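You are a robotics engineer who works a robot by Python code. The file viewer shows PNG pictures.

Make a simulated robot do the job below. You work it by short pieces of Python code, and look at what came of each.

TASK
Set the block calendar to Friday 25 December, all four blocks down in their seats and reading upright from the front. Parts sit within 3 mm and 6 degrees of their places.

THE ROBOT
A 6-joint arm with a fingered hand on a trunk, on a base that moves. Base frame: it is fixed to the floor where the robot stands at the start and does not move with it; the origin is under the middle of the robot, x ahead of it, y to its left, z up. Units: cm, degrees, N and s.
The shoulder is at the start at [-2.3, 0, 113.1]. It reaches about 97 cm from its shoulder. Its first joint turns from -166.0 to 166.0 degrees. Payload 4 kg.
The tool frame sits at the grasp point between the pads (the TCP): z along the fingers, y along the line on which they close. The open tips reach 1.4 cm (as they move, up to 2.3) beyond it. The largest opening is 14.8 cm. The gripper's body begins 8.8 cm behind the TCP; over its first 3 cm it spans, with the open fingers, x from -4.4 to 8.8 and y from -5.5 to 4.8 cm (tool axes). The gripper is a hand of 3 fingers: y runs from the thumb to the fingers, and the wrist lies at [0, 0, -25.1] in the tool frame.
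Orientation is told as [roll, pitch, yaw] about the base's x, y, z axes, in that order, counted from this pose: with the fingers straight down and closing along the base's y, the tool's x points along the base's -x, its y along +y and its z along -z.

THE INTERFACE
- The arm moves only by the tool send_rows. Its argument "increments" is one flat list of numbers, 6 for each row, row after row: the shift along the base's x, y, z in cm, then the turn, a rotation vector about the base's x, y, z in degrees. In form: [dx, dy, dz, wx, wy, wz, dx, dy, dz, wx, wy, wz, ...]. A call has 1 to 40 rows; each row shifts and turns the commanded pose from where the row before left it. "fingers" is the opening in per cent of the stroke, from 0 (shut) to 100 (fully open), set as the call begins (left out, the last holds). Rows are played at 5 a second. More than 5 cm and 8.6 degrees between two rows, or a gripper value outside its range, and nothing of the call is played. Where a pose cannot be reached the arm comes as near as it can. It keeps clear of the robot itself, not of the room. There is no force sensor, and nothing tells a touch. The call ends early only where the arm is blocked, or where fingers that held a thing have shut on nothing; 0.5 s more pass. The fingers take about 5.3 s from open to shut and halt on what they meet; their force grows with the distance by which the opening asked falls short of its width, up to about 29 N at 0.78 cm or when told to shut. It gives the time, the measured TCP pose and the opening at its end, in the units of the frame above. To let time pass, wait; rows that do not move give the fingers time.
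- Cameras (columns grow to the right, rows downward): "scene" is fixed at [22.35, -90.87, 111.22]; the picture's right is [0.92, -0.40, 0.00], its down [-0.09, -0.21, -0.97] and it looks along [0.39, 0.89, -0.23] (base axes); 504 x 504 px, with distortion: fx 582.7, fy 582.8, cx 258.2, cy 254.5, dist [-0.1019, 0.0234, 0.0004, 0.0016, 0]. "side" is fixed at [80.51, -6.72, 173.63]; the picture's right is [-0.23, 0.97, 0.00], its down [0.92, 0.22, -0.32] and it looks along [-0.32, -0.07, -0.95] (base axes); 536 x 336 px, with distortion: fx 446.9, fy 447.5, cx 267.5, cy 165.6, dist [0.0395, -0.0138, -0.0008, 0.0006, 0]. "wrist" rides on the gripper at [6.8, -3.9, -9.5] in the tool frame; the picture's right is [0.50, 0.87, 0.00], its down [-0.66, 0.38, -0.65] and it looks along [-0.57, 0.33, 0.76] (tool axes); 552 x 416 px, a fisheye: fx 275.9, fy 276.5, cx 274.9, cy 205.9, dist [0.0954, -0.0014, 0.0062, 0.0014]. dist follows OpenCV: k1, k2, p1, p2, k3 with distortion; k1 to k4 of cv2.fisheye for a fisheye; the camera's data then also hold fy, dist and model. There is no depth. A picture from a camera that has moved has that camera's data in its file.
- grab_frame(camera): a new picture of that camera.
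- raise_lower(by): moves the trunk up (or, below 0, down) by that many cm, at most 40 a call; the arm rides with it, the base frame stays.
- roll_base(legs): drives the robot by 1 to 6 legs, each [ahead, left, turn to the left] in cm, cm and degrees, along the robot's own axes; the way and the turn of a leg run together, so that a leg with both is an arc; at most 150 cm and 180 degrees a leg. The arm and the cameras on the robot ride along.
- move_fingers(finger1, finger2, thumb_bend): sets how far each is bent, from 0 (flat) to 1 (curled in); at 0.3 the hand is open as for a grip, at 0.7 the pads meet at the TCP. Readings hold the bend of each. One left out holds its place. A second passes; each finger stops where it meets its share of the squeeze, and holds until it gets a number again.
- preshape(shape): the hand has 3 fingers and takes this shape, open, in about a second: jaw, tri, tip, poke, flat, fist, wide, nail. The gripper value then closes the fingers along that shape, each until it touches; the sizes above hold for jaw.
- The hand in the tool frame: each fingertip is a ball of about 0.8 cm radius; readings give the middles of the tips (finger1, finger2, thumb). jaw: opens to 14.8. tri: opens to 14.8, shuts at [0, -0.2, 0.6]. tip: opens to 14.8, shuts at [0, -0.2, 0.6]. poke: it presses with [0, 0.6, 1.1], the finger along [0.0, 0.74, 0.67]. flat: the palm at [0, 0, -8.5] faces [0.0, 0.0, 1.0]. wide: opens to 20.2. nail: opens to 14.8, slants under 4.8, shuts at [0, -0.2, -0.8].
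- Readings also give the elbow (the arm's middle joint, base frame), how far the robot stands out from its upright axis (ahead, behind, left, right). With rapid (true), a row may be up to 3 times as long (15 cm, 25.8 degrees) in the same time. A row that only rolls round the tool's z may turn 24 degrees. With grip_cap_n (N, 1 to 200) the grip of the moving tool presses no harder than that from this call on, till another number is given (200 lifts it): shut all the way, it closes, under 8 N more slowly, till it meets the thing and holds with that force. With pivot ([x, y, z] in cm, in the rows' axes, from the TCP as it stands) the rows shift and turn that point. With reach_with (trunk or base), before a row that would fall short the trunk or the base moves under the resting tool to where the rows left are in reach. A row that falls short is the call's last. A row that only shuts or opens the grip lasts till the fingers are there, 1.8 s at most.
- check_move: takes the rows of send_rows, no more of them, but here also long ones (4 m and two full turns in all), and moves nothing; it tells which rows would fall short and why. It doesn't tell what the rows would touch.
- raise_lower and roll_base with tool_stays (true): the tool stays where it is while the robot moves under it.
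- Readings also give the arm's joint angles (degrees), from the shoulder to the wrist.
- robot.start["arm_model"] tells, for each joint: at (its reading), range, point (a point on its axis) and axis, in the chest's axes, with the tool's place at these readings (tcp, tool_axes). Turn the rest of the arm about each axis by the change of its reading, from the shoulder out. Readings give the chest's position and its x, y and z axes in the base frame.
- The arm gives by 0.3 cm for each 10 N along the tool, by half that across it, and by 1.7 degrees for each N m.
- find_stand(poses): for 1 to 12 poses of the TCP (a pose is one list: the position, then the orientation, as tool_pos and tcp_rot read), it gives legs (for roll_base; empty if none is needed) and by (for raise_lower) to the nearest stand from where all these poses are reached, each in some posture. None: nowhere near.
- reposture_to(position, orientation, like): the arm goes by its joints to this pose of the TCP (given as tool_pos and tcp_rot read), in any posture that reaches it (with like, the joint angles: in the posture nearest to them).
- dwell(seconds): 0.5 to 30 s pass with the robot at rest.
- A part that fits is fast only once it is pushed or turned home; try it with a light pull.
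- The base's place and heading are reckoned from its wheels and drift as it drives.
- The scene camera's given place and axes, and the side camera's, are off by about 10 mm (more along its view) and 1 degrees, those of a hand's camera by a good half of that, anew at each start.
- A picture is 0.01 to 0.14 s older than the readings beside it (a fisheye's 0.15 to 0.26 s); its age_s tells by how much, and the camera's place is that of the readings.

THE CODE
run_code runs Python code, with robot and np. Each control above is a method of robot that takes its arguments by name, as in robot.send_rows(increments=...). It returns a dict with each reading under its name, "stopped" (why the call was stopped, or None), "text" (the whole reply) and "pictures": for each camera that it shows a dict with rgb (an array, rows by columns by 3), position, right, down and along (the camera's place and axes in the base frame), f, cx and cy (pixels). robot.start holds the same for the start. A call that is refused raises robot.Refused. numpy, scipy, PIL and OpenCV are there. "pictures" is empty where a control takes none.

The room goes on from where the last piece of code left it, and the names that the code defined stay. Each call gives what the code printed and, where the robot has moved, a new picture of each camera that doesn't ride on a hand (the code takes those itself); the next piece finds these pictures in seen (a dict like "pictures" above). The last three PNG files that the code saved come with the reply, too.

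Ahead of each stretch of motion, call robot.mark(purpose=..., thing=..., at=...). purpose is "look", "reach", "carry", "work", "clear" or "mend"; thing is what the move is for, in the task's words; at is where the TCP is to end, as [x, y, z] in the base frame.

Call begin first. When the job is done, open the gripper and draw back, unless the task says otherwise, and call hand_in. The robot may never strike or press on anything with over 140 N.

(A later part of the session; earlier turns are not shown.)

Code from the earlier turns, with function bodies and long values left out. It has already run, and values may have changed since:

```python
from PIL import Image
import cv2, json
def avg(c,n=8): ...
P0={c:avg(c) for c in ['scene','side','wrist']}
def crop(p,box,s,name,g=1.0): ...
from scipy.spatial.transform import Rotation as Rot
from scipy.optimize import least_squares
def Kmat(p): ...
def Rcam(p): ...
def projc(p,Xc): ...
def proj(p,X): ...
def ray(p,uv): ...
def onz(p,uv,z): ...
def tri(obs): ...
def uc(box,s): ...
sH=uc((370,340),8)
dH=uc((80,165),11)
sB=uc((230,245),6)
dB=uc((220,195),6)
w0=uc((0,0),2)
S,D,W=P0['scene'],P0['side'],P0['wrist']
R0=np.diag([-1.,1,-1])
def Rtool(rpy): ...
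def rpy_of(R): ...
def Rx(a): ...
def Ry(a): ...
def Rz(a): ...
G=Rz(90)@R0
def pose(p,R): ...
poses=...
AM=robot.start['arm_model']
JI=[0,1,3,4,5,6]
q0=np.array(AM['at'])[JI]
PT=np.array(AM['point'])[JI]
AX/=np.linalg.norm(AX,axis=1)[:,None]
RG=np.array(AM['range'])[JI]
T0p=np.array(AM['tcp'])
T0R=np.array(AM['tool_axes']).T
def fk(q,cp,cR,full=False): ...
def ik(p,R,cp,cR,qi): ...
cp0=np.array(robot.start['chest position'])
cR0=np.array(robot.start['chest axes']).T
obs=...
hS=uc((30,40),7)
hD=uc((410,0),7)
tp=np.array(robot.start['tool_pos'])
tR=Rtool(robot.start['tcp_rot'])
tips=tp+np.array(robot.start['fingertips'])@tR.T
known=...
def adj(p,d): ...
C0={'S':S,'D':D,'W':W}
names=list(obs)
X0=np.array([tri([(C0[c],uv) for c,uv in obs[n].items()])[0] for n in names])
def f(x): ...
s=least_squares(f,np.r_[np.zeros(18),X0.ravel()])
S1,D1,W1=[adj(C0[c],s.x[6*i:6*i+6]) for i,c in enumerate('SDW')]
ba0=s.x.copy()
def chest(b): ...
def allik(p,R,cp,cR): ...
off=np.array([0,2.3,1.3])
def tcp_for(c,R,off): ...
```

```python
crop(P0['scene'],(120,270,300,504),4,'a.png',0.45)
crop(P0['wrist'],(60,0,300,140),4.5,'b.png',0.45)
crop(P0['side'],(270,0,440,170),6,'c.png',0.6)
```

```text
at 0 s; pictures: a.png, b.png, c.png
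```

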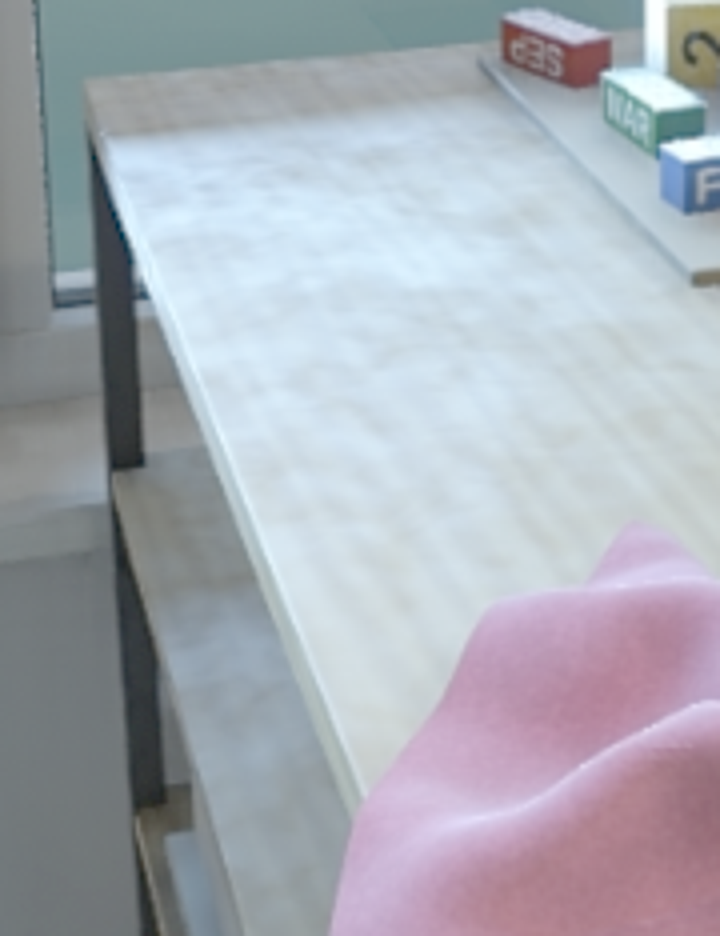

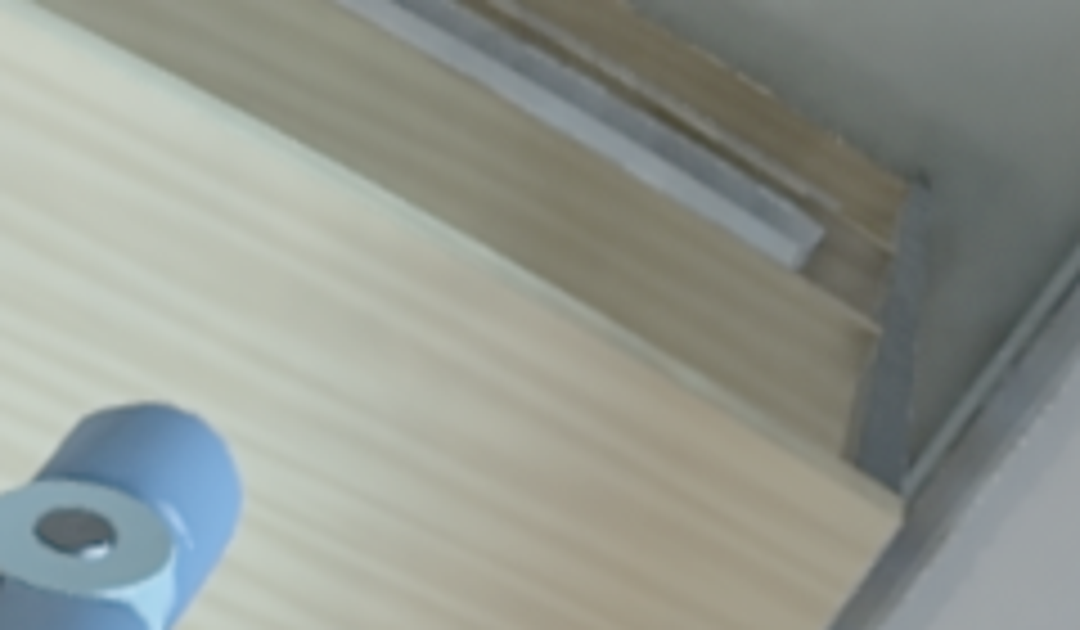

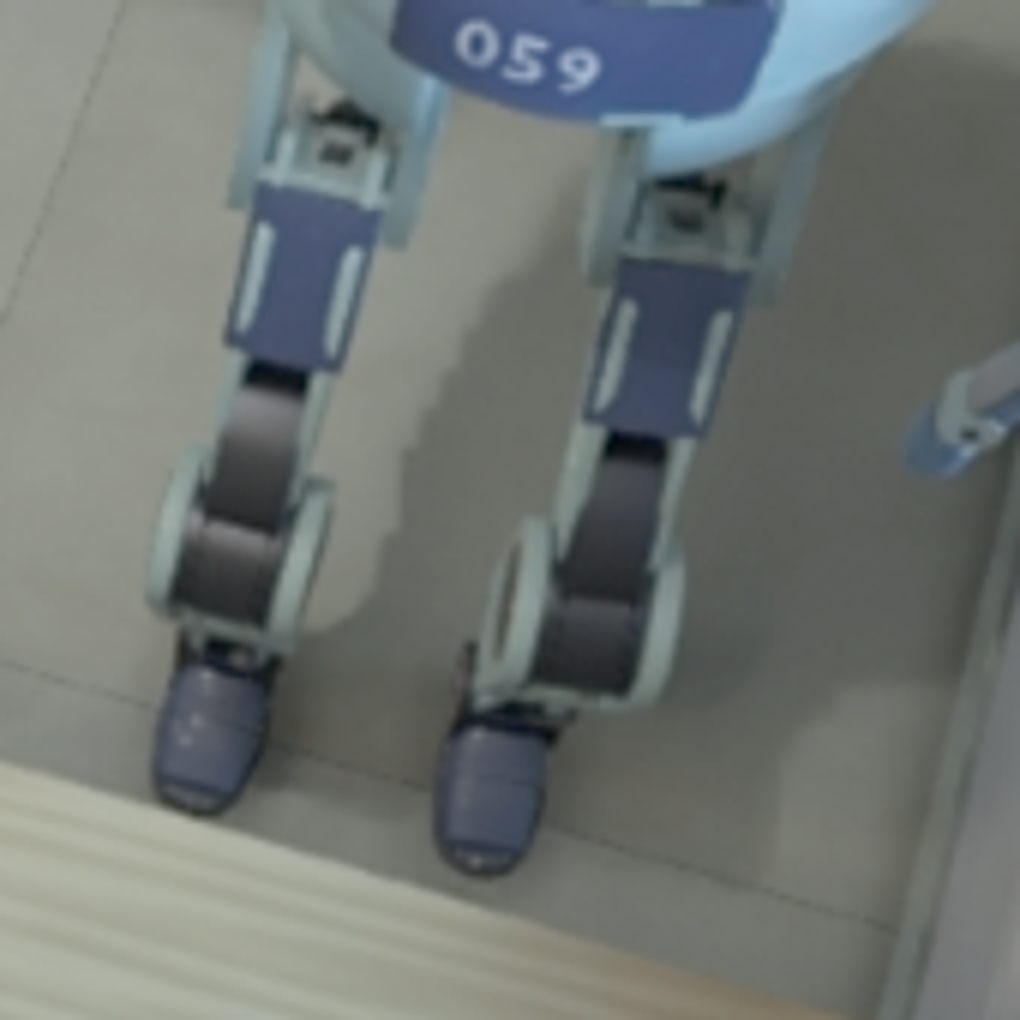

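```python
Kk=Rz(-30)@R0; Hh=R0.copy()
ucam=np.array([0.866,-0.5,0])
cp,cR=chest((17.5,-34,0))
L=[('redpick',(64,11.3,77.6),Rz(15)@Ry(-60)@Kk,2.3*ucam+[0,0,1.3]),('redplace',(68.3,-39.6,78.3),Rz(-2)@Ry(30)@Kk,2.3*ucam+[0,0,1.3]),
('yelpick',(70.3,7.7,78.9),Rz(-11)@Ry(-55)@Hh,np.array([0,-2.35,.9])),('yelplace',(63.9,-39.8,83),Rz(-2)@Ry(35)@Hh,np.array([0,-2.35,.9])),
('whpick',(69.3,-10.2,79.6),Rz(-15)@G,np.array([0,-2.35,.9])),('whplace',(63.7,-45,84),Rz(178)@G,np.array([0,-2.35,.9])),
('bluepick',(63.5,-8,77.6),Rz(-90)@Ry(25)@Kk,1.8*ucam+[0,0,1.3]),('blueplace',(68.1,-47.4,78.3),Rz(-2)@Ry(25)@Kk,1.8*ucam+[0,0,1.3])]
for n,c,R,o in L: print(n,[np.round(q) for q in allik(tcp_for(c,R,o),R,cp,cR)])
from scipy.spatial.transform import Slerp
def trace(way,q,cp,cR,n=8):
    for (p1,R1),(p2,R2) in zip(way[:-1],way[1:]):
        sl=Slerp([0,1],Rot.from_matrix([R1,R2]))
        for t in np.linspace(0,1,3*n+1)[1:]:
            q,e=ik(np.array(p1)*(1-t)+np.array(p2)*t,sl(t).as_matrix(),cp,cR,q)
            if round(t*3*n)%3==0: print('  ',np.round(q),round(e,2))
        print()
    return q
pp={n:(tcp_for(c,R,o),R) for n,c,R,o in L};up=np.array([0,0,12])
q=trace([(tp+[17.5,-34,0],R0),(pp['redpick'][0]+up,pp['redpick'][1])],q0,cp,cR)
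q=trace([(pp['redpick'][0]+up,pp['redpick'][1]),(pp['redplace'][0]+up,pp['redplace'][1]),(pp['yelpick'][0]+up,pp['yelpick'][1])],q,cp,cR)
```

```text
redpick [array([-53.,  61.,  99.,  46., -53., -77.]), array([ -53.,   61.,   99., -134.,   53.,  103.])]
redplace [array([  5.,  73.,  43.,  -1.,  87., -63.])]
yelpick [array([-53.,  69.,  73., -92.,  52.,  48.]), array([ -53.,   69.,   73.,   88.,  -52., -132.])]
yelplace [array([  4.,  59.,  67.,  -1.,  82., -91.])]
whpick [array([ -25.,   50.,   86.,   -5.,   37., -136.])]
whplace [array([ 12.,  39., 100.,   3.,  34., -13.])]
bluepick [array([-15.,  49., 101.,  56.,  27.,  -7.])]
blueplace [array([ 12.,  68.,  52.,  -3.,  78., -69.])]
   [-32.   9. 118.  -8.  40. -51.] 0.0
   [-36.  11. 119. -16.  30. -39.] 0.0
   [-40.  14. 120. -33.  22. -17.] 0.0
   [-43.  18. 120. -66.  18.  19.] 0.0
   [-46.  24. 119. -99.  21.  56.] 0.0
   [ -49.   30.  117. -116.   29.   77.] 0.0
   [ -52.   37.  113. -123.   38.   87.] 0.0
   [ -54.   45.  107. -126.   47.   93.] 0.0

   [ -47.   38.  112. -124.   34.   89.] 0.0
   [ -39.   32.  114. -112.   20.   75.] 0.0
   [-30.  30. 112. -57.  11.  15.] 0.0
   [-21.  30. 106.  -8.  22. -38.] 0.0
   [-13.  33.  98.   2.  38. -52.] 0.0
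   [ -6.  39.  87.   3.  55. -58.] 0.0
   [  0.  48.  71.   2.  73. -61.] 0.0
   [  5.  60.  50.  -1.  93. -63.] 0.0

   [ -1.  50.  67.  -2.  75. -58.] 0.0
   [ -9.  43.  79.  -5.  61. -52.] 0.0
   [-16.  39.  87. -12.  49. -41.] 0.0
   [-25.  37.  92. -25.  40. -24.] 0.0
   [-33.  38.  94. -44.  36.  -3.] 0.0
   [-41.  42.  93. -63.  38.  18.] 0.0
   [-48.  47.  89. -77.  45.  32.] 0.0
   [-54.  54.  81. -86.  53.  39.] 0.0
at 0 s; pictures: none, as the robot has not moved
```

```python
robot.mark(purpose='reach',thing='December month block',at=[52.4,-14.8,104.5])
r=robot.roll_base(legs=[[17.5,-34,0]]);print(r['text'])
last=r
shots=[]
def shot(n=4):
    p=avg('wrist',n); rr=robot.grab_frame(camera='wrist')
    p['read']={k:v for k,v in last.items() if k not in('pictures','text')}
    shots.append(p); return p
p=shot(); print(robot.grab_frame(camera='wrist').keys())
crop(p,(0,0,552,416),2,'c.png',0.8)
```

```text
t: 6.7
tool_pos: [46.9, -4.24, 104.51]
tcp_rot: [0.0, -0.1, -0.4]
finger_gap: 14.78
shape: jaw
bend: [0.3, 0.3, 0.3]
fingertips: [[7.13, 4.07, 0.56], [-7.14, 4.05, 0.53], [-0.01, -8.21, 0.61]]
joint angles: [-28.8, 7.7, 0.0, 115.3, -4.5, 50.7, -58.5]
elbow: [21.77, -19.0, 148.43]
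trunk travel left (down, up): [-28.0, 3.7]
robot x, y, heading: [11.74, -23.24, -0.3]
stands out: [43.3, 27.4, 35.8, 26.0]
chest position: [6.58, -23.12, 113.44]
chest axes: [[0.992, -0.0071, -0.1264], [0.0072, 1.0, 0.0], [0.1264, -0.0009, 0.992]]
stopped in leg 1: the robot was blocked (the scanner: something stands in the base's way); the commanded pose is now the measured one
dict_keys(['stopped', 'text', 'taken', 'pictures'])
at 7 s; pictures: scene, side, c.png
```

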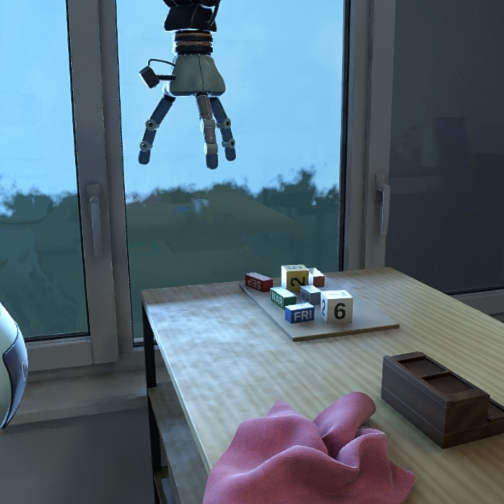

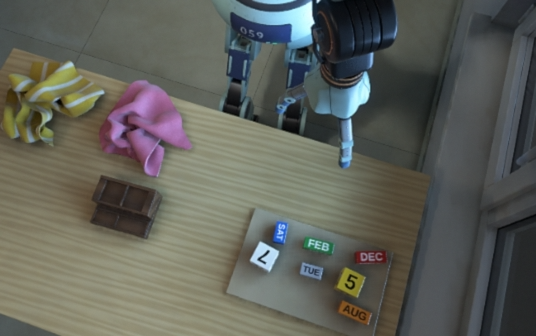

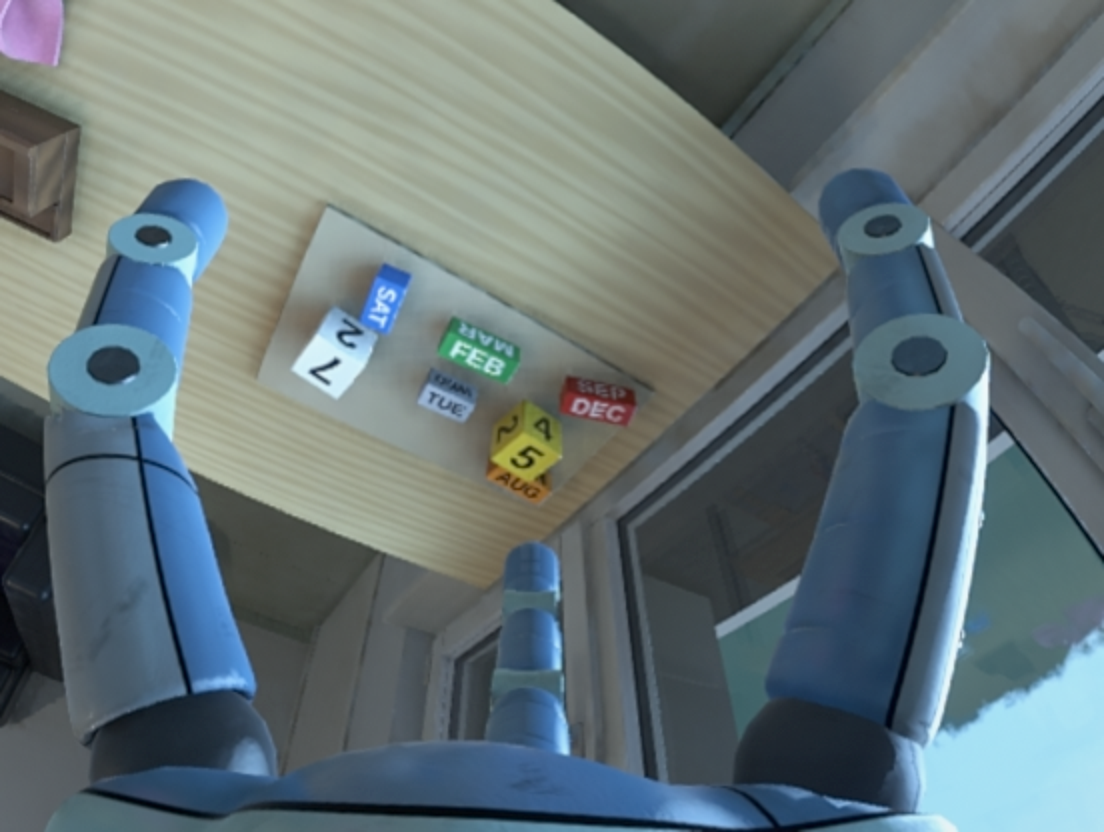

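```python
def state(r=None):
    r=r or last
    return np.array(r['tool_pos']),Rtool(r['tcp_rot']),np.array(r['joint angles'])[JI],np.array(r['chest position']),np.array(r['chest axes']).T
cmd_p,cmd_R,qn,cp,cR=state()
print(fk(qn,cp,cR)[0],cmd_p)
def longrows(way):
    rows=[];p,R=cmd_p,cmd_R
    for p2,R2 in way:
        rows+=list(np.array(p2)-p)+list(np.degrees(Rot.from_matrix(R2@R.T).as_rotvec()));p,R=np.array(p2),R2
    return [float(v) for v in rows]
K1=Rz(-150)@R0   # finger1 free (toward +x), thumb and finger2 pinch
u1=np.array([-0.866,-0.5,0]); print(K1@-u1)
sh=fk(qn,cp,cR,True)[2][1]
for t in [10,13,16,20,25]:
    R=Rz(-2)@Ry(t)@K1;p=tcp_for((68.3,-39.6,78.3),R,2.3*u1+[0,0,1.3])
    print(t,np.linalg.norm(p-25.1*R[:,2]-sh).round(1),[np.round(q) for q in allik(p,R,cp,cR)],robot.check_move(increments=longrows([(p+[0,0,6],R),(p,R)]))['text'])
for nm,B,u in [('K1',K1,u1),('G',G,np.array([0,1.,0]))]:
  for n,c,R,o in [('redpick',(64,11.3,77.6),Rz(15)@Ry(-76)@B,2.3*u+[0,0,1.3]),('redplace',(68.3,-39.6,78.3),Rz(-2)@Ry(14)@B,2.3*u+[0,0,1.3]),
   ('yelpick',(70.3,7.7,78.9),Rz(-11)@Ry(-68)@B,1.8*u+[0,0,1.3]),('yelplace',(63.9,-39.8,83),Rz(-2)@Ry(22)@B,1.8*u+[0,0,1.3]),
   ('bluepick',(63.5,-8,77.6),Rz(-90)@Ry(8)@B,1.8*u+[0,0,1.3]),('blueplace',(68.1,-47.4,78.3),Rz(-2)@Ry(8)@B,1.8*u+[0,0,1.3])]:
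    print(nm,n,[np.round(q) for q in allik(tcp_for(c,R,o),R,cp,cR)])
```

```text
[ 46.98  -4.2  104.37] [ 46.9   -4.24 104.51]
[ 1. -0.  0.]
10 68.3 [array([14., 66., 51., -0., 66., 48.])] every row is in reach
fingertips at the last pose, as now bent (base frame): [[78.8, -39.9, 77.1], [66.4, -46.6, 79.2], [66.9, -32.4, 79.2]]
13 69.6 [array([14., 70., 44., -1., 72., 48.])] every row is in reach
fingertips at the last pose, as now bent (base frame): [[78.7, -39.9, 76.6], [66.5, -46.6, 79.3], [67.0, -32.4, 79.3]]
16 71.0 [array([13., 74., 35., -2., 79., 49.])] every row is in reach
fingertips at the last pose, as now bent (base frame): [[78.6, -39.9, 76.0], [66.5, -46.6, 79.4], [67.0, -32.4, 79.4]]
20 72.7 [] would fall short: row 2 (row 2: the arm is stretched; short by 1.1 cm and 0.0 degrees; no clear posture reaches the last pose from here; it does with the base 10.0 cm ahead and 0.0 to the left; it does with the tool turned by [-4.0, -14.0, 1.0] degrees about the base axes; with reach_with the robot looks for a place from which the rows are in reach)
fingertips at the last pose, as now bent (base frame): [[78.4, -39.9, 75.3], [66.6, -46.6, 79.5], [67.1, -32.4, 79.5]]
25 74.9 [] would fall short: row 1, 2 (row 1: the arm is stretched; short by 2.0 cm and 6.0 degrees; no clear posture reaches the last pose from here; it does with the base 10.0 cm ahead and 0.0 to the left; it does with the tool turned by [13.0, -26.0, -6.0] degrees about the base axes; with reach_with the robot looks for a place from which the rows are in reach)
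fingertips at the last pose, as now bent (base frame): [[78.1, -39.9, 74.4], [66.7, -46.6, 79.6], [67.2, -32.4, 79.6]]
K1 redpick [array([ -40.,   67.,  107., -154.,   77., -125.]), array([-40.,  67., 107.,  26., -77.,  55.])]
K1 redplace [array([13., 71., 41., -1., 74., 49.])]
K1 yelpick [array([ -42.,   65.,   90., -120.,   61., -140.]), array([-42.,  65.,  90.,  60., -61.,  40.])]
K1 yelplace [array([14., 64., 51., -3., 80., 48.])]
K1 bluepick [array([-10.,  49.,  92.,  13.,  31., 149.])]
K1 blueplace [array([20., 68., 47., -0., 66., 41.])]
G redpick [array([ -40.,   67.,  107., -154.,   77.,   -5.])]
G redplace [array([ 13.,  71.,  41.,  -1.,  74., 169.])]
G yelpick [array([ -42.,   65.,   90., -120.,   61.,  -20.]), array([-42.,  65.,  90.,  60., -61., 160.])]
G yelplace [array([ 14.,  64.,  51.,  -3.,  80., 168.])]
G bluepick [array([-10.,  49.,  92.,  13.,  31., -91.])]
G blueplace [array([ 20.,  68.,  47.,  -0.,  66., 161.])]
at 7 s; pictures: scene, side
```

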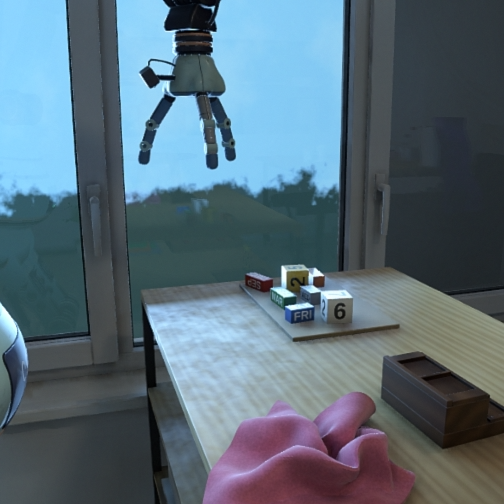

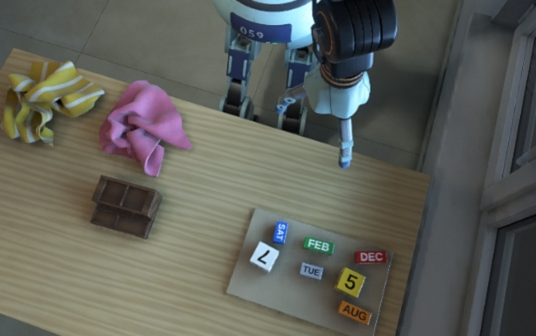

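```python
P1={c:avg(c) for c in ['scene','side']}
crop(shots[0],(120,95,340,260),5,'a.png',0.9)
def tile(items,name):
    ims=[]
    for p,box,s,g in items:
        a=(255*(p['rgb']/255.)**g).astype(np.uint8);im=Image.fromarray(a).crop(box);ims.append(im.resize((int(im.width*s),int(im.height*s)),Image.BICUBIC))
    o=Image.new('RGB',(sum(i.width for i in ims),max(i.height for i in ims)));x=0
    for i in ims:o.paste(i,(x,0));x+=i.width
    o.save(name)
tile([(P1['scene'],(130,90,250,180),5,.7),(P1['side'],(270,85,370,175),6,.7)],'b.png')
crop(shots[0],(0,35,70,135),9,'c.png',0.6)
```

```text
at 7 s; pictures: a.png, b.png, c.png
```

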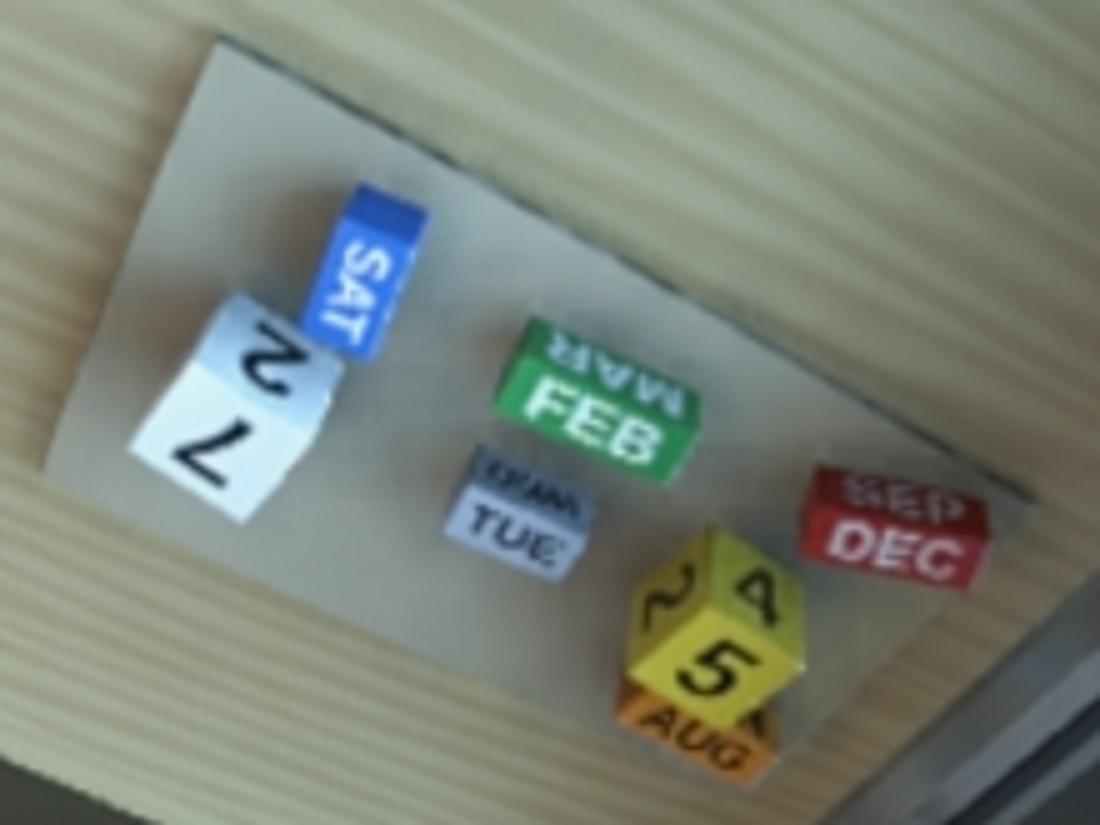

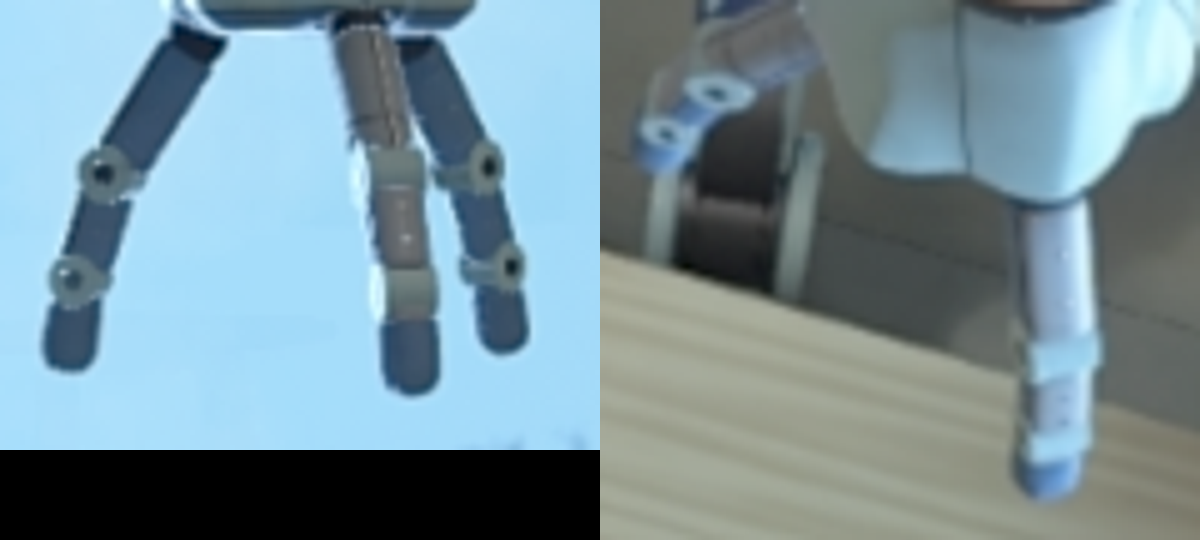

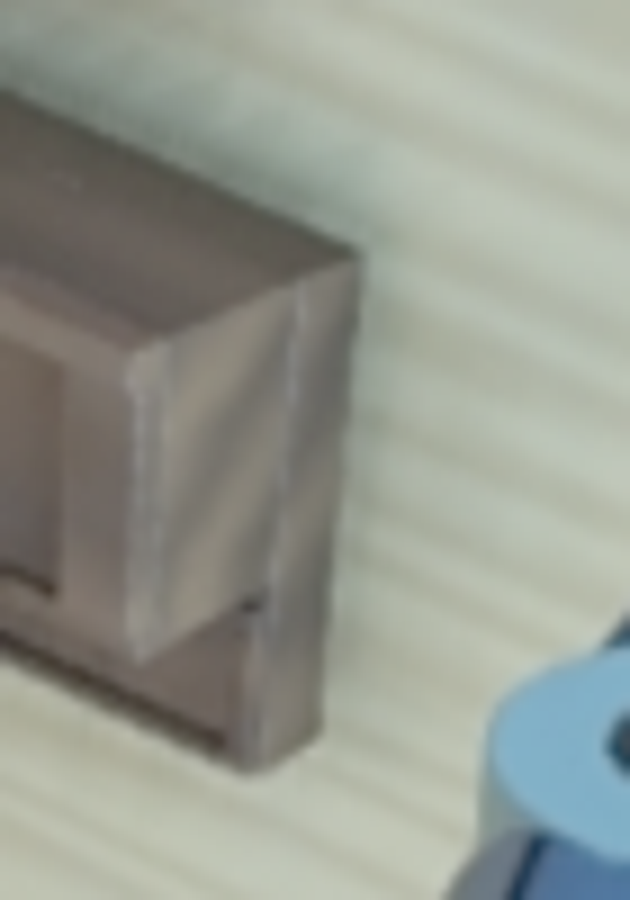

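```python
PR={};SG={};MU={}
def par(n,v,s): PR[n]=np.atleast_1d(np.array(v,float));MU[n]=PR[n].copy();SG[n]=np.ones_like(PR[n])*s
par('he',np.zeros(6),np.array([.35,.35,.5,.5,.5,.5]));par('S',np.zeros(6),1.);par('D',np.zeros(6),1.)
PR['S'][:]=ba0[:6];PR['D'][:]=ba0[6:12]
par('zt',75.6,3);par('mt',.7,.3);par('a',4.5,.3);par('b',2.3,.3);par('Lm',6.3,.4);par('Lw',4.6,.4);par('drift',np.zeros(3),1.)
for n,v in dict(red=(64,11.3,15),yel=(70.3,7.7,-11),white=(69.3,-10.2,-15),blue=(63.5,-8.2,2),green=(64,0.3,0),grey=(69,-.3,0),orange=(76,10,-8),mat=(69.7,-.3,-5),hold=(60.9,-42.3,-2)).items(): par(n,v,np.array([5,5,20.]))
par('matd',(18.9,30.8),1);par('hd',(8.7,12.6,1.6,5.6,5.1),.5);par('hb',(.6,.7),.3)
DIM=lambda P,n:{'red':(P['b'][0],P['Lm'][0],P['b'][0]),'green':(P['b'][0],P['Lm'][0],P['b'][0]),'orange':(P['b'][0],P['Lm'][0],P['b'][0]),'grey':(P['b'][0],P['Lw'][0],P['b'][0]),'blue':(P['Lw'][0],P['b'][0],P['b'][0]),'yel':(P['a'][0],)*3,'white':(P['a'][0],)*3}[n]
def rz(a):
    c,s=np.cos(np.radians(a)),np.sin(np.radians(a));return np.array([[c,-s,0],[s,c,0],[0,0,1]])
def rv(v): return cv2.Rodrigues(np.radians(np.array(v,float)))[0]
PARTS={}
def onmat(n):
    def f(P):
        h=np.array(DIM(P,n))/2;v=P[n];return np.array([v[0],v[1],P['zt'][0]+P['mt'][0]+h[2]]),rz(v[2]),h
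    return f
BL=['red','yel','white','blue','green','grey','orange']
for n in BL: PARTS[n]=onmat(n)
PARTS['mat']=lambda P:(np.array([*P['mat'][:2],P['zt'][0]+P['mt'][0]/2]),rz(P['mat'][2]),np.array([*P['matd'],P['mt'][0]])/2)
def hbox(fn):
    def f(P):
        lo,hi=map(np.array,fn(P));R=rz(P['hold'][2]);return np.array([*P['hold'][:2],P['zt'][0]])+R@((lo+hi)/2),R,(hi-lo)/2
    return f
PARTS['hbase']=hbox(lambda P:((0,-P['hd'][1]/2,0),(P['hd'][0],P['hd'][1]/2,P['hd'][2])))
PARTS['hriser']=hbox(lambda P:((0,-P['hd'][1]/2,P['hd'][2]),(P['hd'][3],P['hd'][1]/2,P['hd'][4])))
PARTS['hback']=hbox(lambda P:((0,-P['hd'][1]/2,P['hd'][4]),(P['hb'][0],P['hd'][1]/2,P['hd'][4]+P['hb'][1])))
# nominal wrist camera in the tool frame
Ct=Rcam(W)@tR; ct=tR.T@(W['position']-tp); print(Ct,ct, cmd_R.T@(shots[0]['position']-cmd_p))
e=np.array([.8660254,-.5,0]); al=np.degrees(np.arccos(Ct[2,2])); print(al,np.degrees(np.arccos((Rcam(shots[0])@cmd_R)[2,2])))
def mkC(al):
    a=np.radians(al);al_=-e*np.sin(a)+np.array([0,0,np.cos(a)]);ri=np.array([.5,.8660254,0]);return np.array([ri,np.cross(al_,ri),al_])
Ct=mkC(al);ct=np.array([6.8,-3.92,-9.5])
CAM={}
def toolpose(P,k):
    p=CAM[k];R=Rcam(p).T@Ct;t=p['position']-R@ct
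    if k=='W0': 
        d=P['drift'];R=rz(d[2])@R;t=rz(d[2])@t+[d[0],d[1],0]
    d=P['n'+k];return t+d[:3],rv(d[3:])@R
def campose(P,k):
    p=CAM[k]
    if k[0]=='W':
        t,R=toolpose(P,k);return t+R@(ct+Ct.T@P['he'][:3]),rv(P['he'][3:])@Ct@R.T
    d=P[k[0]];return p['position']+d[:3],Rcam(p)@rv(d[3:]).T
def camd(k,P=None):
    c,R=campose(P or PR,k);q=dict(CAM[k]);q['position']=c;q['right'],q['down'],q['along']=R;return q
def addcam(k,p):
    CAM[k]=p
    if k[0]=='W': par('n'+k,np.zeros(6),np.array([.06,.06,.06,.12,.12,.12]))
W['read']={k:v for k,v in robot.start.items() if k not in('pictures','text','arm_model')}
addcam('S0',S);addcam('D0',D);addcam('W0',W);addcam('W1',shots[0])
PARTS['toolW0']=lambda P:(*toolpose(P,'W0'),np.ones(3));PARTS['toolW1']=lambda P:(*toolpose(P,'W1'),np.ones(3))
PO=[];EO={}
def pt(k,part,u,uv,s=0.5): PO.append((k,part,np.array(u,float),np.array(uv,float),s))
def resid(P):
    cc={};pc={};r=[]
    def g(k,part,U):
        if k not in cc: cc[k]=campose(P,k)
        if part not in pc: pc[part]=PARTS[part](P)
        c,R,h=pc[part];return projc(CAM[k],((U*h)@R.T+c-cc[k][0])@cc[k][1].T)
    for k,part,u,uv,s in PO: r.append((g(k,part,u[None])[0]-uv)/s)
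    for (k,part),(U,uv,nn,s) in EO.items(): r.append(((g(k,part,U)-uv)*nn).sum(1)/s)
    for fn in EXTRA: r.append(np.atleast_1d(fn(P)))
    return np.concatenate(r)
EXTRA=[];SD={}
def solve(free=None,show=()):
    free=free or list(PR);ix=np.cumsum([0]+[len(PR[n]) for n in free])
    def un(x):
        P=dict(PR);P.update({n:x[a:b] for n,a,b in zip(free,ix[:-1],ix[1:])});return P
    mu=np.concatenate([MU[n] for n in free]);sg=np.concatenate([SG[n] for n in free])
    def f(x):
        r=resid(un(x));r=np.sign(r)*np.sqrt(2.25*np.log1p(r*r/2.25));return np.r_[r,(x-mu)/sg]
    s=least_squares(f,np.concatenate([PR[n] for n in free]),max_nfev=25,ftol=1e-5,x_scale='jac')
    PR.update({k:v.copy() for k,v in un(s.x).items()});sd=np.sqrt(np.diag(np.linalg.inv(s.jac.T@s.jac)))
    for n,a,b in zip(free,ix[:-1],ix[1:]): SD[n]=sd[a:b]
    print('rms',np.sqrt(np.mean(s.fun**2)).round(2),len(s.fun))
    for n in show: print(n,PR[n],'+-',SD.get(n))
mp={'h1':('hback',(-1,-1,1)),'h2':('hback',(-1,1,1)),'h5':('hbase',(-1,1,-1)),'m1':('mat',(-1,-1,1)),'m2':('mat',(-1,1,1)),'m3':('mat',(1,-1,1))}
for l,n in [('w','white'),('y','yel')]:
    for i,u in enumerate([(-1,-1,1),(1,-1,1),(1,1,1),(-1,1,1)]): mp[l+str(i+1)]=(n,u)
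mp.update(r1=('red',(-1,-1,1)),r2=('red',(1,-1,1)),r3=('red',(-1,1,1)))
for n,(part,u) in mp.items():
    for c,uv in obs[n].items(): pt(c+'0',part,u,uv,0.7)
a=uc((120,95),5);c=uc((0,35),9)
for part,u,xy in [('mat',(-1,-1,1),(218,42)),('mat',(1,-1,1),(42,476)),('mat',(-1,1,1),(1034,505)),('white',(1,-1,1),(128,446)),('white',(1,1,1),(243,524)),('white',(-1,-1,-1),(234,292)),('white',(-1,1,1),(312,438)),
 ('yel',(-1,-1,-1),(714,523)),('yel',(-1,-1,1),(711,598)),('yel',(1,-1,1),(627,671)),('yel',(-1,1,1),(803,668)),('yel',(1,1,1),(724,732)),('red',(-1,-1,-1),(815,464)),('red',(1,-1,1),(799,553)),('red',(1,1,1),(971,590)),('red',(-1,1,-1),(989,502)),
 ('blue',(-1,-1,-1),(361,182)),('blue',(-1,1,-1),(430,212)),('blue',(1,-1,1),(298,328)),('blue',(1,1,1),(369,365)),('green',(-1,-1,-1),(533,316)),('green',(1,-1,1),(493,408)),('green',(1,1,1),(667,486)),
 ('grey',(-1,-1,-1),(479,446)),('grey',(1,-1,1),(443,530)),('grey',(1,1,1),(560,583)),('orange',(1,-1,1),(616,715)),('orange',(1,1,1),(750,787))]: pt('W1',part,u,a(*xy),.7)
for part,u,xy in [('hbase',(-1,1,-1),(360,254)),('hback',(-1,1,1),(128,352)),('hbase',(1,1,-1),(321,736)),('hbase',(1,1,1),(262,772))]: pt('W1',part,u,c(*xy),.7)
for part,u,xy in [('hbase',(-1,-1,-1),(583,868)),('hbase',(-1,-1,1),(593,762)),('hriser',(-1,-1,1),(612,543)),('hriser',(1,-1,1),(958,466)),('hback',(1,-1,1),(662,482))]: pt('S0',part,u,sH(*xy),.7)
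ft=np.array(robot.start['fingertips'])
for i,c_,uv in [(0,'S',hS(171,790)),(1,'S',hS(704,766)),(2,'S',hS(508,808)),(2,'D',hD(117,515)),(1,'D',hD(604,876))]: pt(c_+'0','toolW0',ft[i],uv,.7)
a=uc((130,90),5);c=uc((270,85),6)
for i,c_,uv in [(0,'S',a(70,346)),(1,'S',a(503,328)),(2,'S',a(413,366)),(2,'D',c(62,140)),(1,'D',c(447,466))]: pt(c_+'0','toolW1',ft[i],uv,.7)
for i,uv in enumerate([w0(862,212),w0(531,568),w0(186,220)]): pt('W1','toolW1',ft[i],uv,2.)
solve(show=list(PR))
tile([(shots[0],(15,80,125,220),5,.7),(shots[0],(395,75,505,215),5,.7),(shots[0],(235,260,295,380),6,.7)],'a.png')
```

```text
[[ 0.5   0.87  0.  ]
 [-0.66  0.38 -0.65]
 [-0.56  0.33  0.76]] [ 6.65 -3.87 -9.42] [ 6.81 -3.88 -9.35]
40.63866217383431 40.67574137215189
rms 0.49 263
he [ 0.52  0.42 -0.14 -0.09 -0.49 -0.39] +- [0.09 0.08 0.09 0.22 0.22 0.19]
S [-1.07  0.19 -0.02 -0.75  0.44  1.08] +- [0.42 0.44 0.3  0.15 0.23 0.25]
D [-0.64  0.42 -0.96 -0.37 -0.45 -0.12] +- [0.48 0.43 0.38 0.29 0.35 0.27]
zt [76.11] +- [0.22]
mt [0.63] +- [0.11]
a [4.37] +- [0.04]
b [2.26] +- [0.04]
Lm [6.25] +- [0.08]
Lw [4.41] +- [0.11]
drift [-0.15 -0.36  0.08] +- [0.15 0.28 0.25]
red [63.81 11.09 14.16] +- [0.18 0.18 0.88]
yel [ 69.94   7.54 -11.8 ] +- [0.18 0.18 0.77]
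white [ 68.93 -10.32 -14.87] +- [0.17 0.15 0.81]
blue [63.19 -8.26  0.87] +- [0.17 0.14 1.39]
green [64.04  0.15 -1.48] +- [0.18 0.16 1.48]
grey [69.54 -0.35 -2.09] +- [0.21 0.17 2.13]
orange [75.29  9.7  -9.58] +- [0.28 0.24 2.47]
mat [69.37 -0.45 -4.96] +- [0.19 0.17 0.29]
hold [ 60.58 -41.92  -2.29] +- [0.21 0.22 0.45]
matd [18.75 30.51] +- [0.14 0.18]
hd [ 9.77 12.4   1.64  5.73  4.87] +- [0.14 0.11 0.09 0.12 0.09]
hb [0.67 0.77] +- [0.1  0.08]
nW0 [-0.   -0.    0.   -0.03 -0.02  0.  ] +- [0.06 0.06 0.05 0.11 0.1  0.12]
nW1 [ 0.01 -0.    0.    0.01  0.05  0.  ] +- [0.06 0.06 0.05 0.11 0.1  0.12]
at 7 s; pictures: a.png
```

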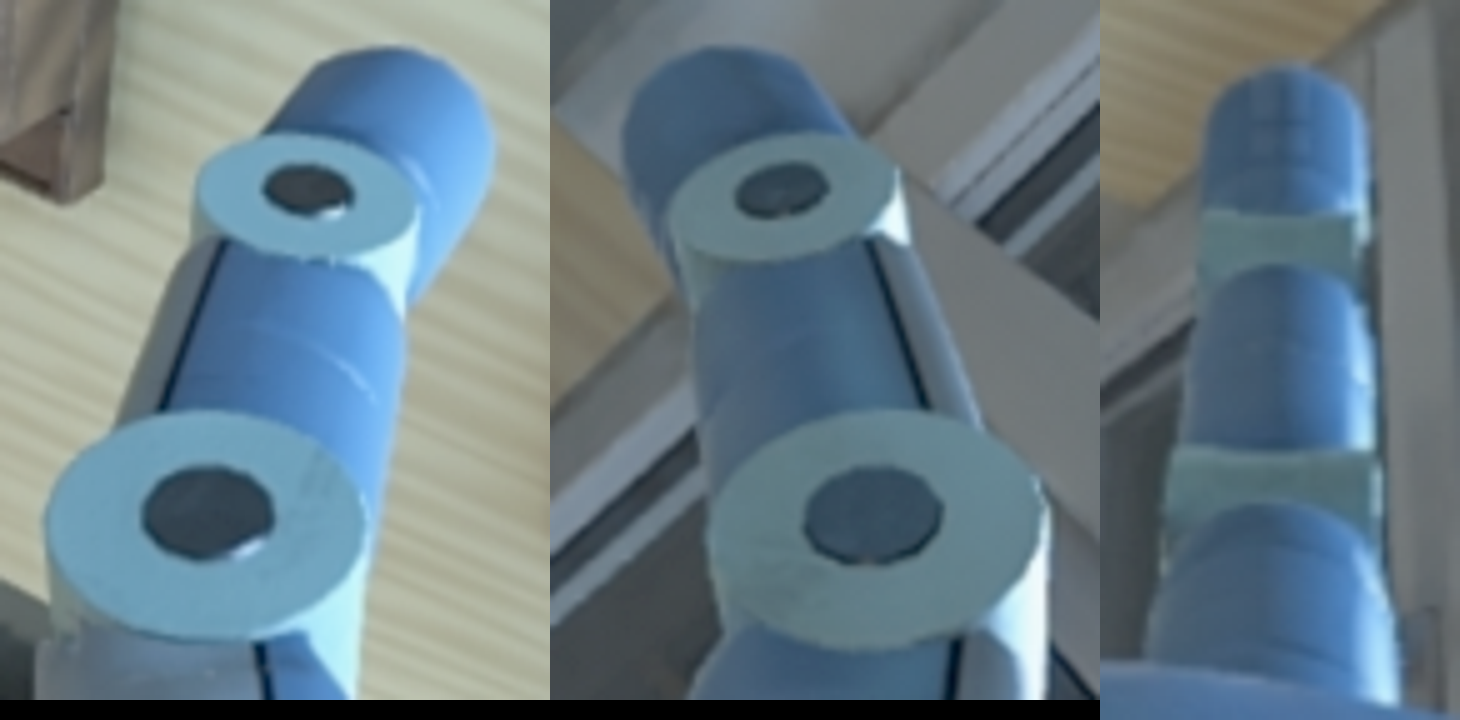

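```python
from scipy.ndimage import map_coordinates, gaussian_filter1d
from PIL import ImageDraw
FD=np.array([[.8660254,.5,0],[-.8660254,.5,0],[0,-1,0]]);EZ=np.array([0,0,1.])
def camtool(P): return ct+Ct.T@P['he'][:3],rv(P['he'][3:])@Ct
def rayc(uv):
    n=cv2.fisheye.undistortPoints(np.array(uv,float).reshape(-1,1,2),Kmat(W),np.array(W['dist'],float)).reshape(-1,2);v=np.c_[n,np.ones(len(n))];return v/np.linalg.norm(v,axis=1)[:,None]
par('rt',.8,.03);par('k1',(6.6,-4.4,1.),.5);par('k2',(7.8,-1.2,.9),.5)
def tipsil(tip,uv,s=0.04):
    v=rayc(uv);tip=np.array(tip)
    def f(P):
        c,R=camtool(P);return (np.linalg.norm(np.cross(R@(tip-c),v),axis=1)-P['rt'][0])/s
    EXTRA.append(f)
a=uc((15,80),5);b_=uc((395,75),5);c=uc((235,260),6)
tipsil(ft[2],[a(*v) for v in [(320,66),(350,53),(392,46),(430,52),(460,74),(483,105),(495,145)]])
tipsil(ft[0],[b_(x-550,y) for x,y in [(793,57),(760,49),(722,46),(690,53),(655,75),(632,103),(621,140)]])
tipsil(ft[1],[c(x-1100,y) for x,y in [(1206,135),(1218,100),(1250,73),(1290,62),(1330,75),(1357,103),(1367,140)]])
PO[:]=[o for o in PO if not(o[0]=='W1' and o[1]=='toolW1')]
duv=np.array([a(208,513),a(309,190),b_(873-550,515),b_(782-550,189)])
def discs(P):
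    c,R=camtool(P);X=[FD[i]*P[k][0]+EZ*P[k][1]+n*P[k][2] for i,n in [(2,np.array([1.,0,0])),(0,np.array([.5,-.866,0]))] for k in('k1','k2')]
    return (projc(W,(np.array(X)-c)@R.T)-duv).ravel()/1.0
EXTRA.append(discs)
def finger_pts(tip,i):
    # base, two knuckles and tip from a coupled three-link model
    r=np.dot(tip,FD[i]);b=np.linspace(-.1,1.05,116);c=FM(b);j=np.argmin(np.abs(c[3][0]-r)+.3*np.abs(c[3][1]-tip[2]))
    return [FD[i]*c[k][0][j]+EZ*c[k][1][j] for k in range(3)]+[np.array(tip)]
fm=dict(r0=3.7,z0=-8.7,L=[5.1,3.3,1.85],a=[-35,-21,-10],d=[90,120,145])
def FM(b):
    b=np.array(b,float);r=b*0+fm['r0'];z=b*0+fm['z0'];o=[(r,z)]
    for L_,a_,d_ in zip(fm['L'],fm['a'],fm['d']):
        t=np.radians(a_+d_*(b-.3));r=r-L_*np.sin(t);z=z+L_*np.cos(t);o.append((r,z))
    return o
def handballs(tips):
    B=[]
    for i in range(3):
        q=finger_pts(np.array(tips[i]),i)
        for k,(r1,r2) in enumerate([(1.3,1.3),(1.3,1.1),(1.1,.85)]):
            for t in np.linspace(0,1,8): B.append([*(q[k]*(1-t)+q[k+1]*t),r1*(1-t)+r2*t])
    return np.array(B)
def hitbox(c,X,box,eps=0.03):
    cc,R,h=box;o=R.T@(c-cc);d=(X-c)@R;h=h-eps
    with np.errstate(all='ignore'): t1=(-h-o)/d;t2=(h-o)/d
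    tn=np.minimum(t1,t2).max(1);tf=np.maximum(t1,t2).min(1);return (tn<tf)&(tn<1)&(tf>0)
SCN={}
def samples(k,part,step=3,trim=2.5,filt=None):
    p=camd(k);c=p['position'];cc,R,h=PARTS[part](PR);out=[];Hh_,Ww=p['rgb'].shape[:2]
    boxes=[PARTS[n](PR) for n in SCN[k]]
    if k[0]=='W':
        t,Rt=toolpose(PR,k);B=handballs(p['read']['fingertips']);Bc=B[:,:3]@Rt.T+t-c
    for ax in range(3):
        o=[i for i in range(3) if i!=ax]
        for s1 in(-1,1):
            for s2 in(-1,1):
                u=np.zeros(3);u[o]=s1,s2
                if filt and not filt(part,tuple(int(v) for v in u)): continue
                E=np.array([u-np.eye(3)[ax],u+np.eye(3)[ax]]);l=np.linalg.norm(np.diff(proj(p,(E*h)@R.T+cc),axis=0))
                if l<2*trim+1: continue
                n=int(min(max((l-2*trim)/step,1),400 if step<1.5 else 14))+1;U=np.tile(u,(n,1));U[:,ax]=np.linspace(-1+2*trim/l,1-2*trim/l,n)
                X=(U*h)@R.T+cc;uv=proj(p,X);tt=proj(p,X+R[:,ax]*.01)-uv;tt/=np.linalg.norm(tt,axis=1)[:,None]
                ok=(uv[:,0]>4)&(uv[:,1]>4)&(uv[:,0]<Ww-5)&(uv[:,1]<(366 if k[0]=='W' else Hh_-5))
                for bx in boxes: ok&=~hitbox(c,X,bx)
                if k[0]=='W':
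                    d=X-c;Ln=np.linalg.norm(d,axis=1);d/=Ln[:,None];s=np.clip(d@Bc.T,0,Ln[:,None])
                    ok&=~((np.linalg.norm(d[:,None]*s[...,None]-Bc[None],axis=2)<B[:,3]).any(1))
                if ok.any(): out.append((tuple(int(v) for v in u),U[ok],uv[ok],tt[ok]))
    return out
def edges(k,parts,rng=2.5,s=0.6,thr=5,filt=None):
    im=CAM[k]['rgb'].astype(float)
    for part in parts:
        A=[]
        for u,U,uv,tt in samples(k,part,filt=filt):
            nn=np.c_[-tt[:,1],tt[:,0]];ds=np.arange(-rng-1.5,rng+1.51,.25)
            xy=uv[:,None,None]+nn[:,None,None]*ds[None,:,None,None]+tt[:,None,None]*np.array([-1,0,1.])[None,None,:,None]
            v=np.stack([map_coordinates(im[...,ch],[xy[...,1],xy[...,0]],order=1,mode='nearest').mean(2) for ch in range(3)],-1)
            g=np.linalg.norm(gaussian_filter1d(v,2.4,axis=1,order=1),axis=2)*4
            for i in range(len(U)):
                gi=g[i];pk=[j for j in range(6,len(ds)-6) if gi[j]>=gi[j-1] and gi[j]>gi[j+1] and gi[j]>thr]
                if not pk: continue
                j=max(pk,key=lambda j:gi[j]**.5*np.exp(-.5*(ds[j]/(rng*.8))**2));dd=ds[j]+.25*.5*(gi[j-1]-gi[j+1])/(gi[j-1]-2*gi[j]+gi[j+1])
                A.append((U[i],uv[i]+nn[i]*dd,nn[i]))
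        if A: EO[(k,part)]=(*[np.array(x) for x in zip(*A)],s)
        else: EO.pop((k,part),None)
def overlay(k,box,s,name=None,parts=None,g=.8,dots=True):
    a=(255*(CAM[k]['rgb']/255.)**g).astype(np.uint8);im=Image.fromarray(a).crop(box);im=im.resize((int(im.width*s),int(im.height*s)),Image.BICUBIC);d=ImageDraw.Draw(im)
    T=lambda uv:(uv+.5-np.array(box[:2]))*s
    for part in parts or SCN[k]:
        for u,U,uv,tt in samples(k,part,step=min(1.4,4/s),trim=0):
            for x,y in T(uv): d.rectangle([x-.5,y-.5,x+.5,y+.5],fill=(0,255,255))
        if dots and (k,part) in EO:
            for x,y in T(EO[(k,part)][1]): d.ellipse([x-1.5,y-1.5,x+1.5,y+1.5],fill=(255,0,255))
    if name: im.save(name)
    return im
HP=['hbase','hriser','hback']
for k in CAM: SCN[k]=BL+['mat']+HP
solve()
for it in range(2):
    for k in ['D0','W0','W1','S0']: edges(k,BL,rng=1.25,s=1.0 if k=='S0' else .7); edges(k,['mat'],rng=1.25,s=1.,filt=lambda p,u:u[2]==1)
    solve(show=list(PR) if it else ())
overlay('W1',(120,95,340,260),5,'a.png')
```

```text
rms 0.53 293
rms 0.58 1252
rms 0.55 1268
he [ 0.49  0.48 -0.16 -0.02 -0.54 -0.53] +- [0.04 0.05 0.03 0.12 0.13 0.08]
S [-1.19  0.32 -0.05 -0.75  0.37  0.97] +- [0.31 0.4  0.19 0.09 0.12 0.17]
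D [-0.92  0.11 -0.86 -0.16 -0.67 -0.19] +- [0.36 0.33 0.32 0.21 0.26 0.17]
zt [76.11] +- [0.18]
mt [0.67] +- [0.08]
a [4.37] +- [0.02]
b [2.34] +- [0.02]
Lm [6.09] +- [0.04]
Lw [4.37] +- [0.04]
drift [-0.1  -0.44  0.16] +- [0.13 0.24 0.21]
red [63.87 11.06 14.14] +- [0.13 0.13 0.52]
yel [ 70.06   7.6  -12.86] +- [0.15 0.13 0.48]
white [ 68.97 -10.28 -14.26] +- [0.14 0.1  0.47]
blue [63.16 -8.17  2.27] +- [0.12 0.1  0.68]
green [64.02  0.12 -0.72] +- [0.13 0.11 0.58]
grey [69.47 -0.34 -2.  ] +- [0.15 0.11 0.9 ]
orange [75.33  9.6  -9.97] +- [0.17 0.14 0.71]
mat [69.45 -0.43 -5.16] +- [0.15 0.12 0.18]
hold [ 60.6  -41.85  -2.27] +- [0.15 0.18 0.39]
matd [18.83 30.53] +- [0.09 0.13]
hd [ 9.72 12.37  1.64  5.74  4.87] +- [0.13 0.11 0.09 0.11 0.09]
hb [0.67 0.78] +- [0.1  0.08]
nW0 [-0.   -0.    0.   -0.04  0.01  0.01] +- [0.06 0.06 0.05 0.1  0.09 0.12]
nW1 [ 0.01  0.    0.   -0.03  0.1   0.01] +- [0.06 0.06 0.05 0.1  0.09 0.12]
rt [0.85] +- [0.02]
k1 [ 6.66 -4.59  0.7 ] +- [0.12 0.23 0.25]
k2 [ 7.73 -1.65  0.86] +- [0.16 0.34 0.23]
at 7 s; pictures: a.png
```

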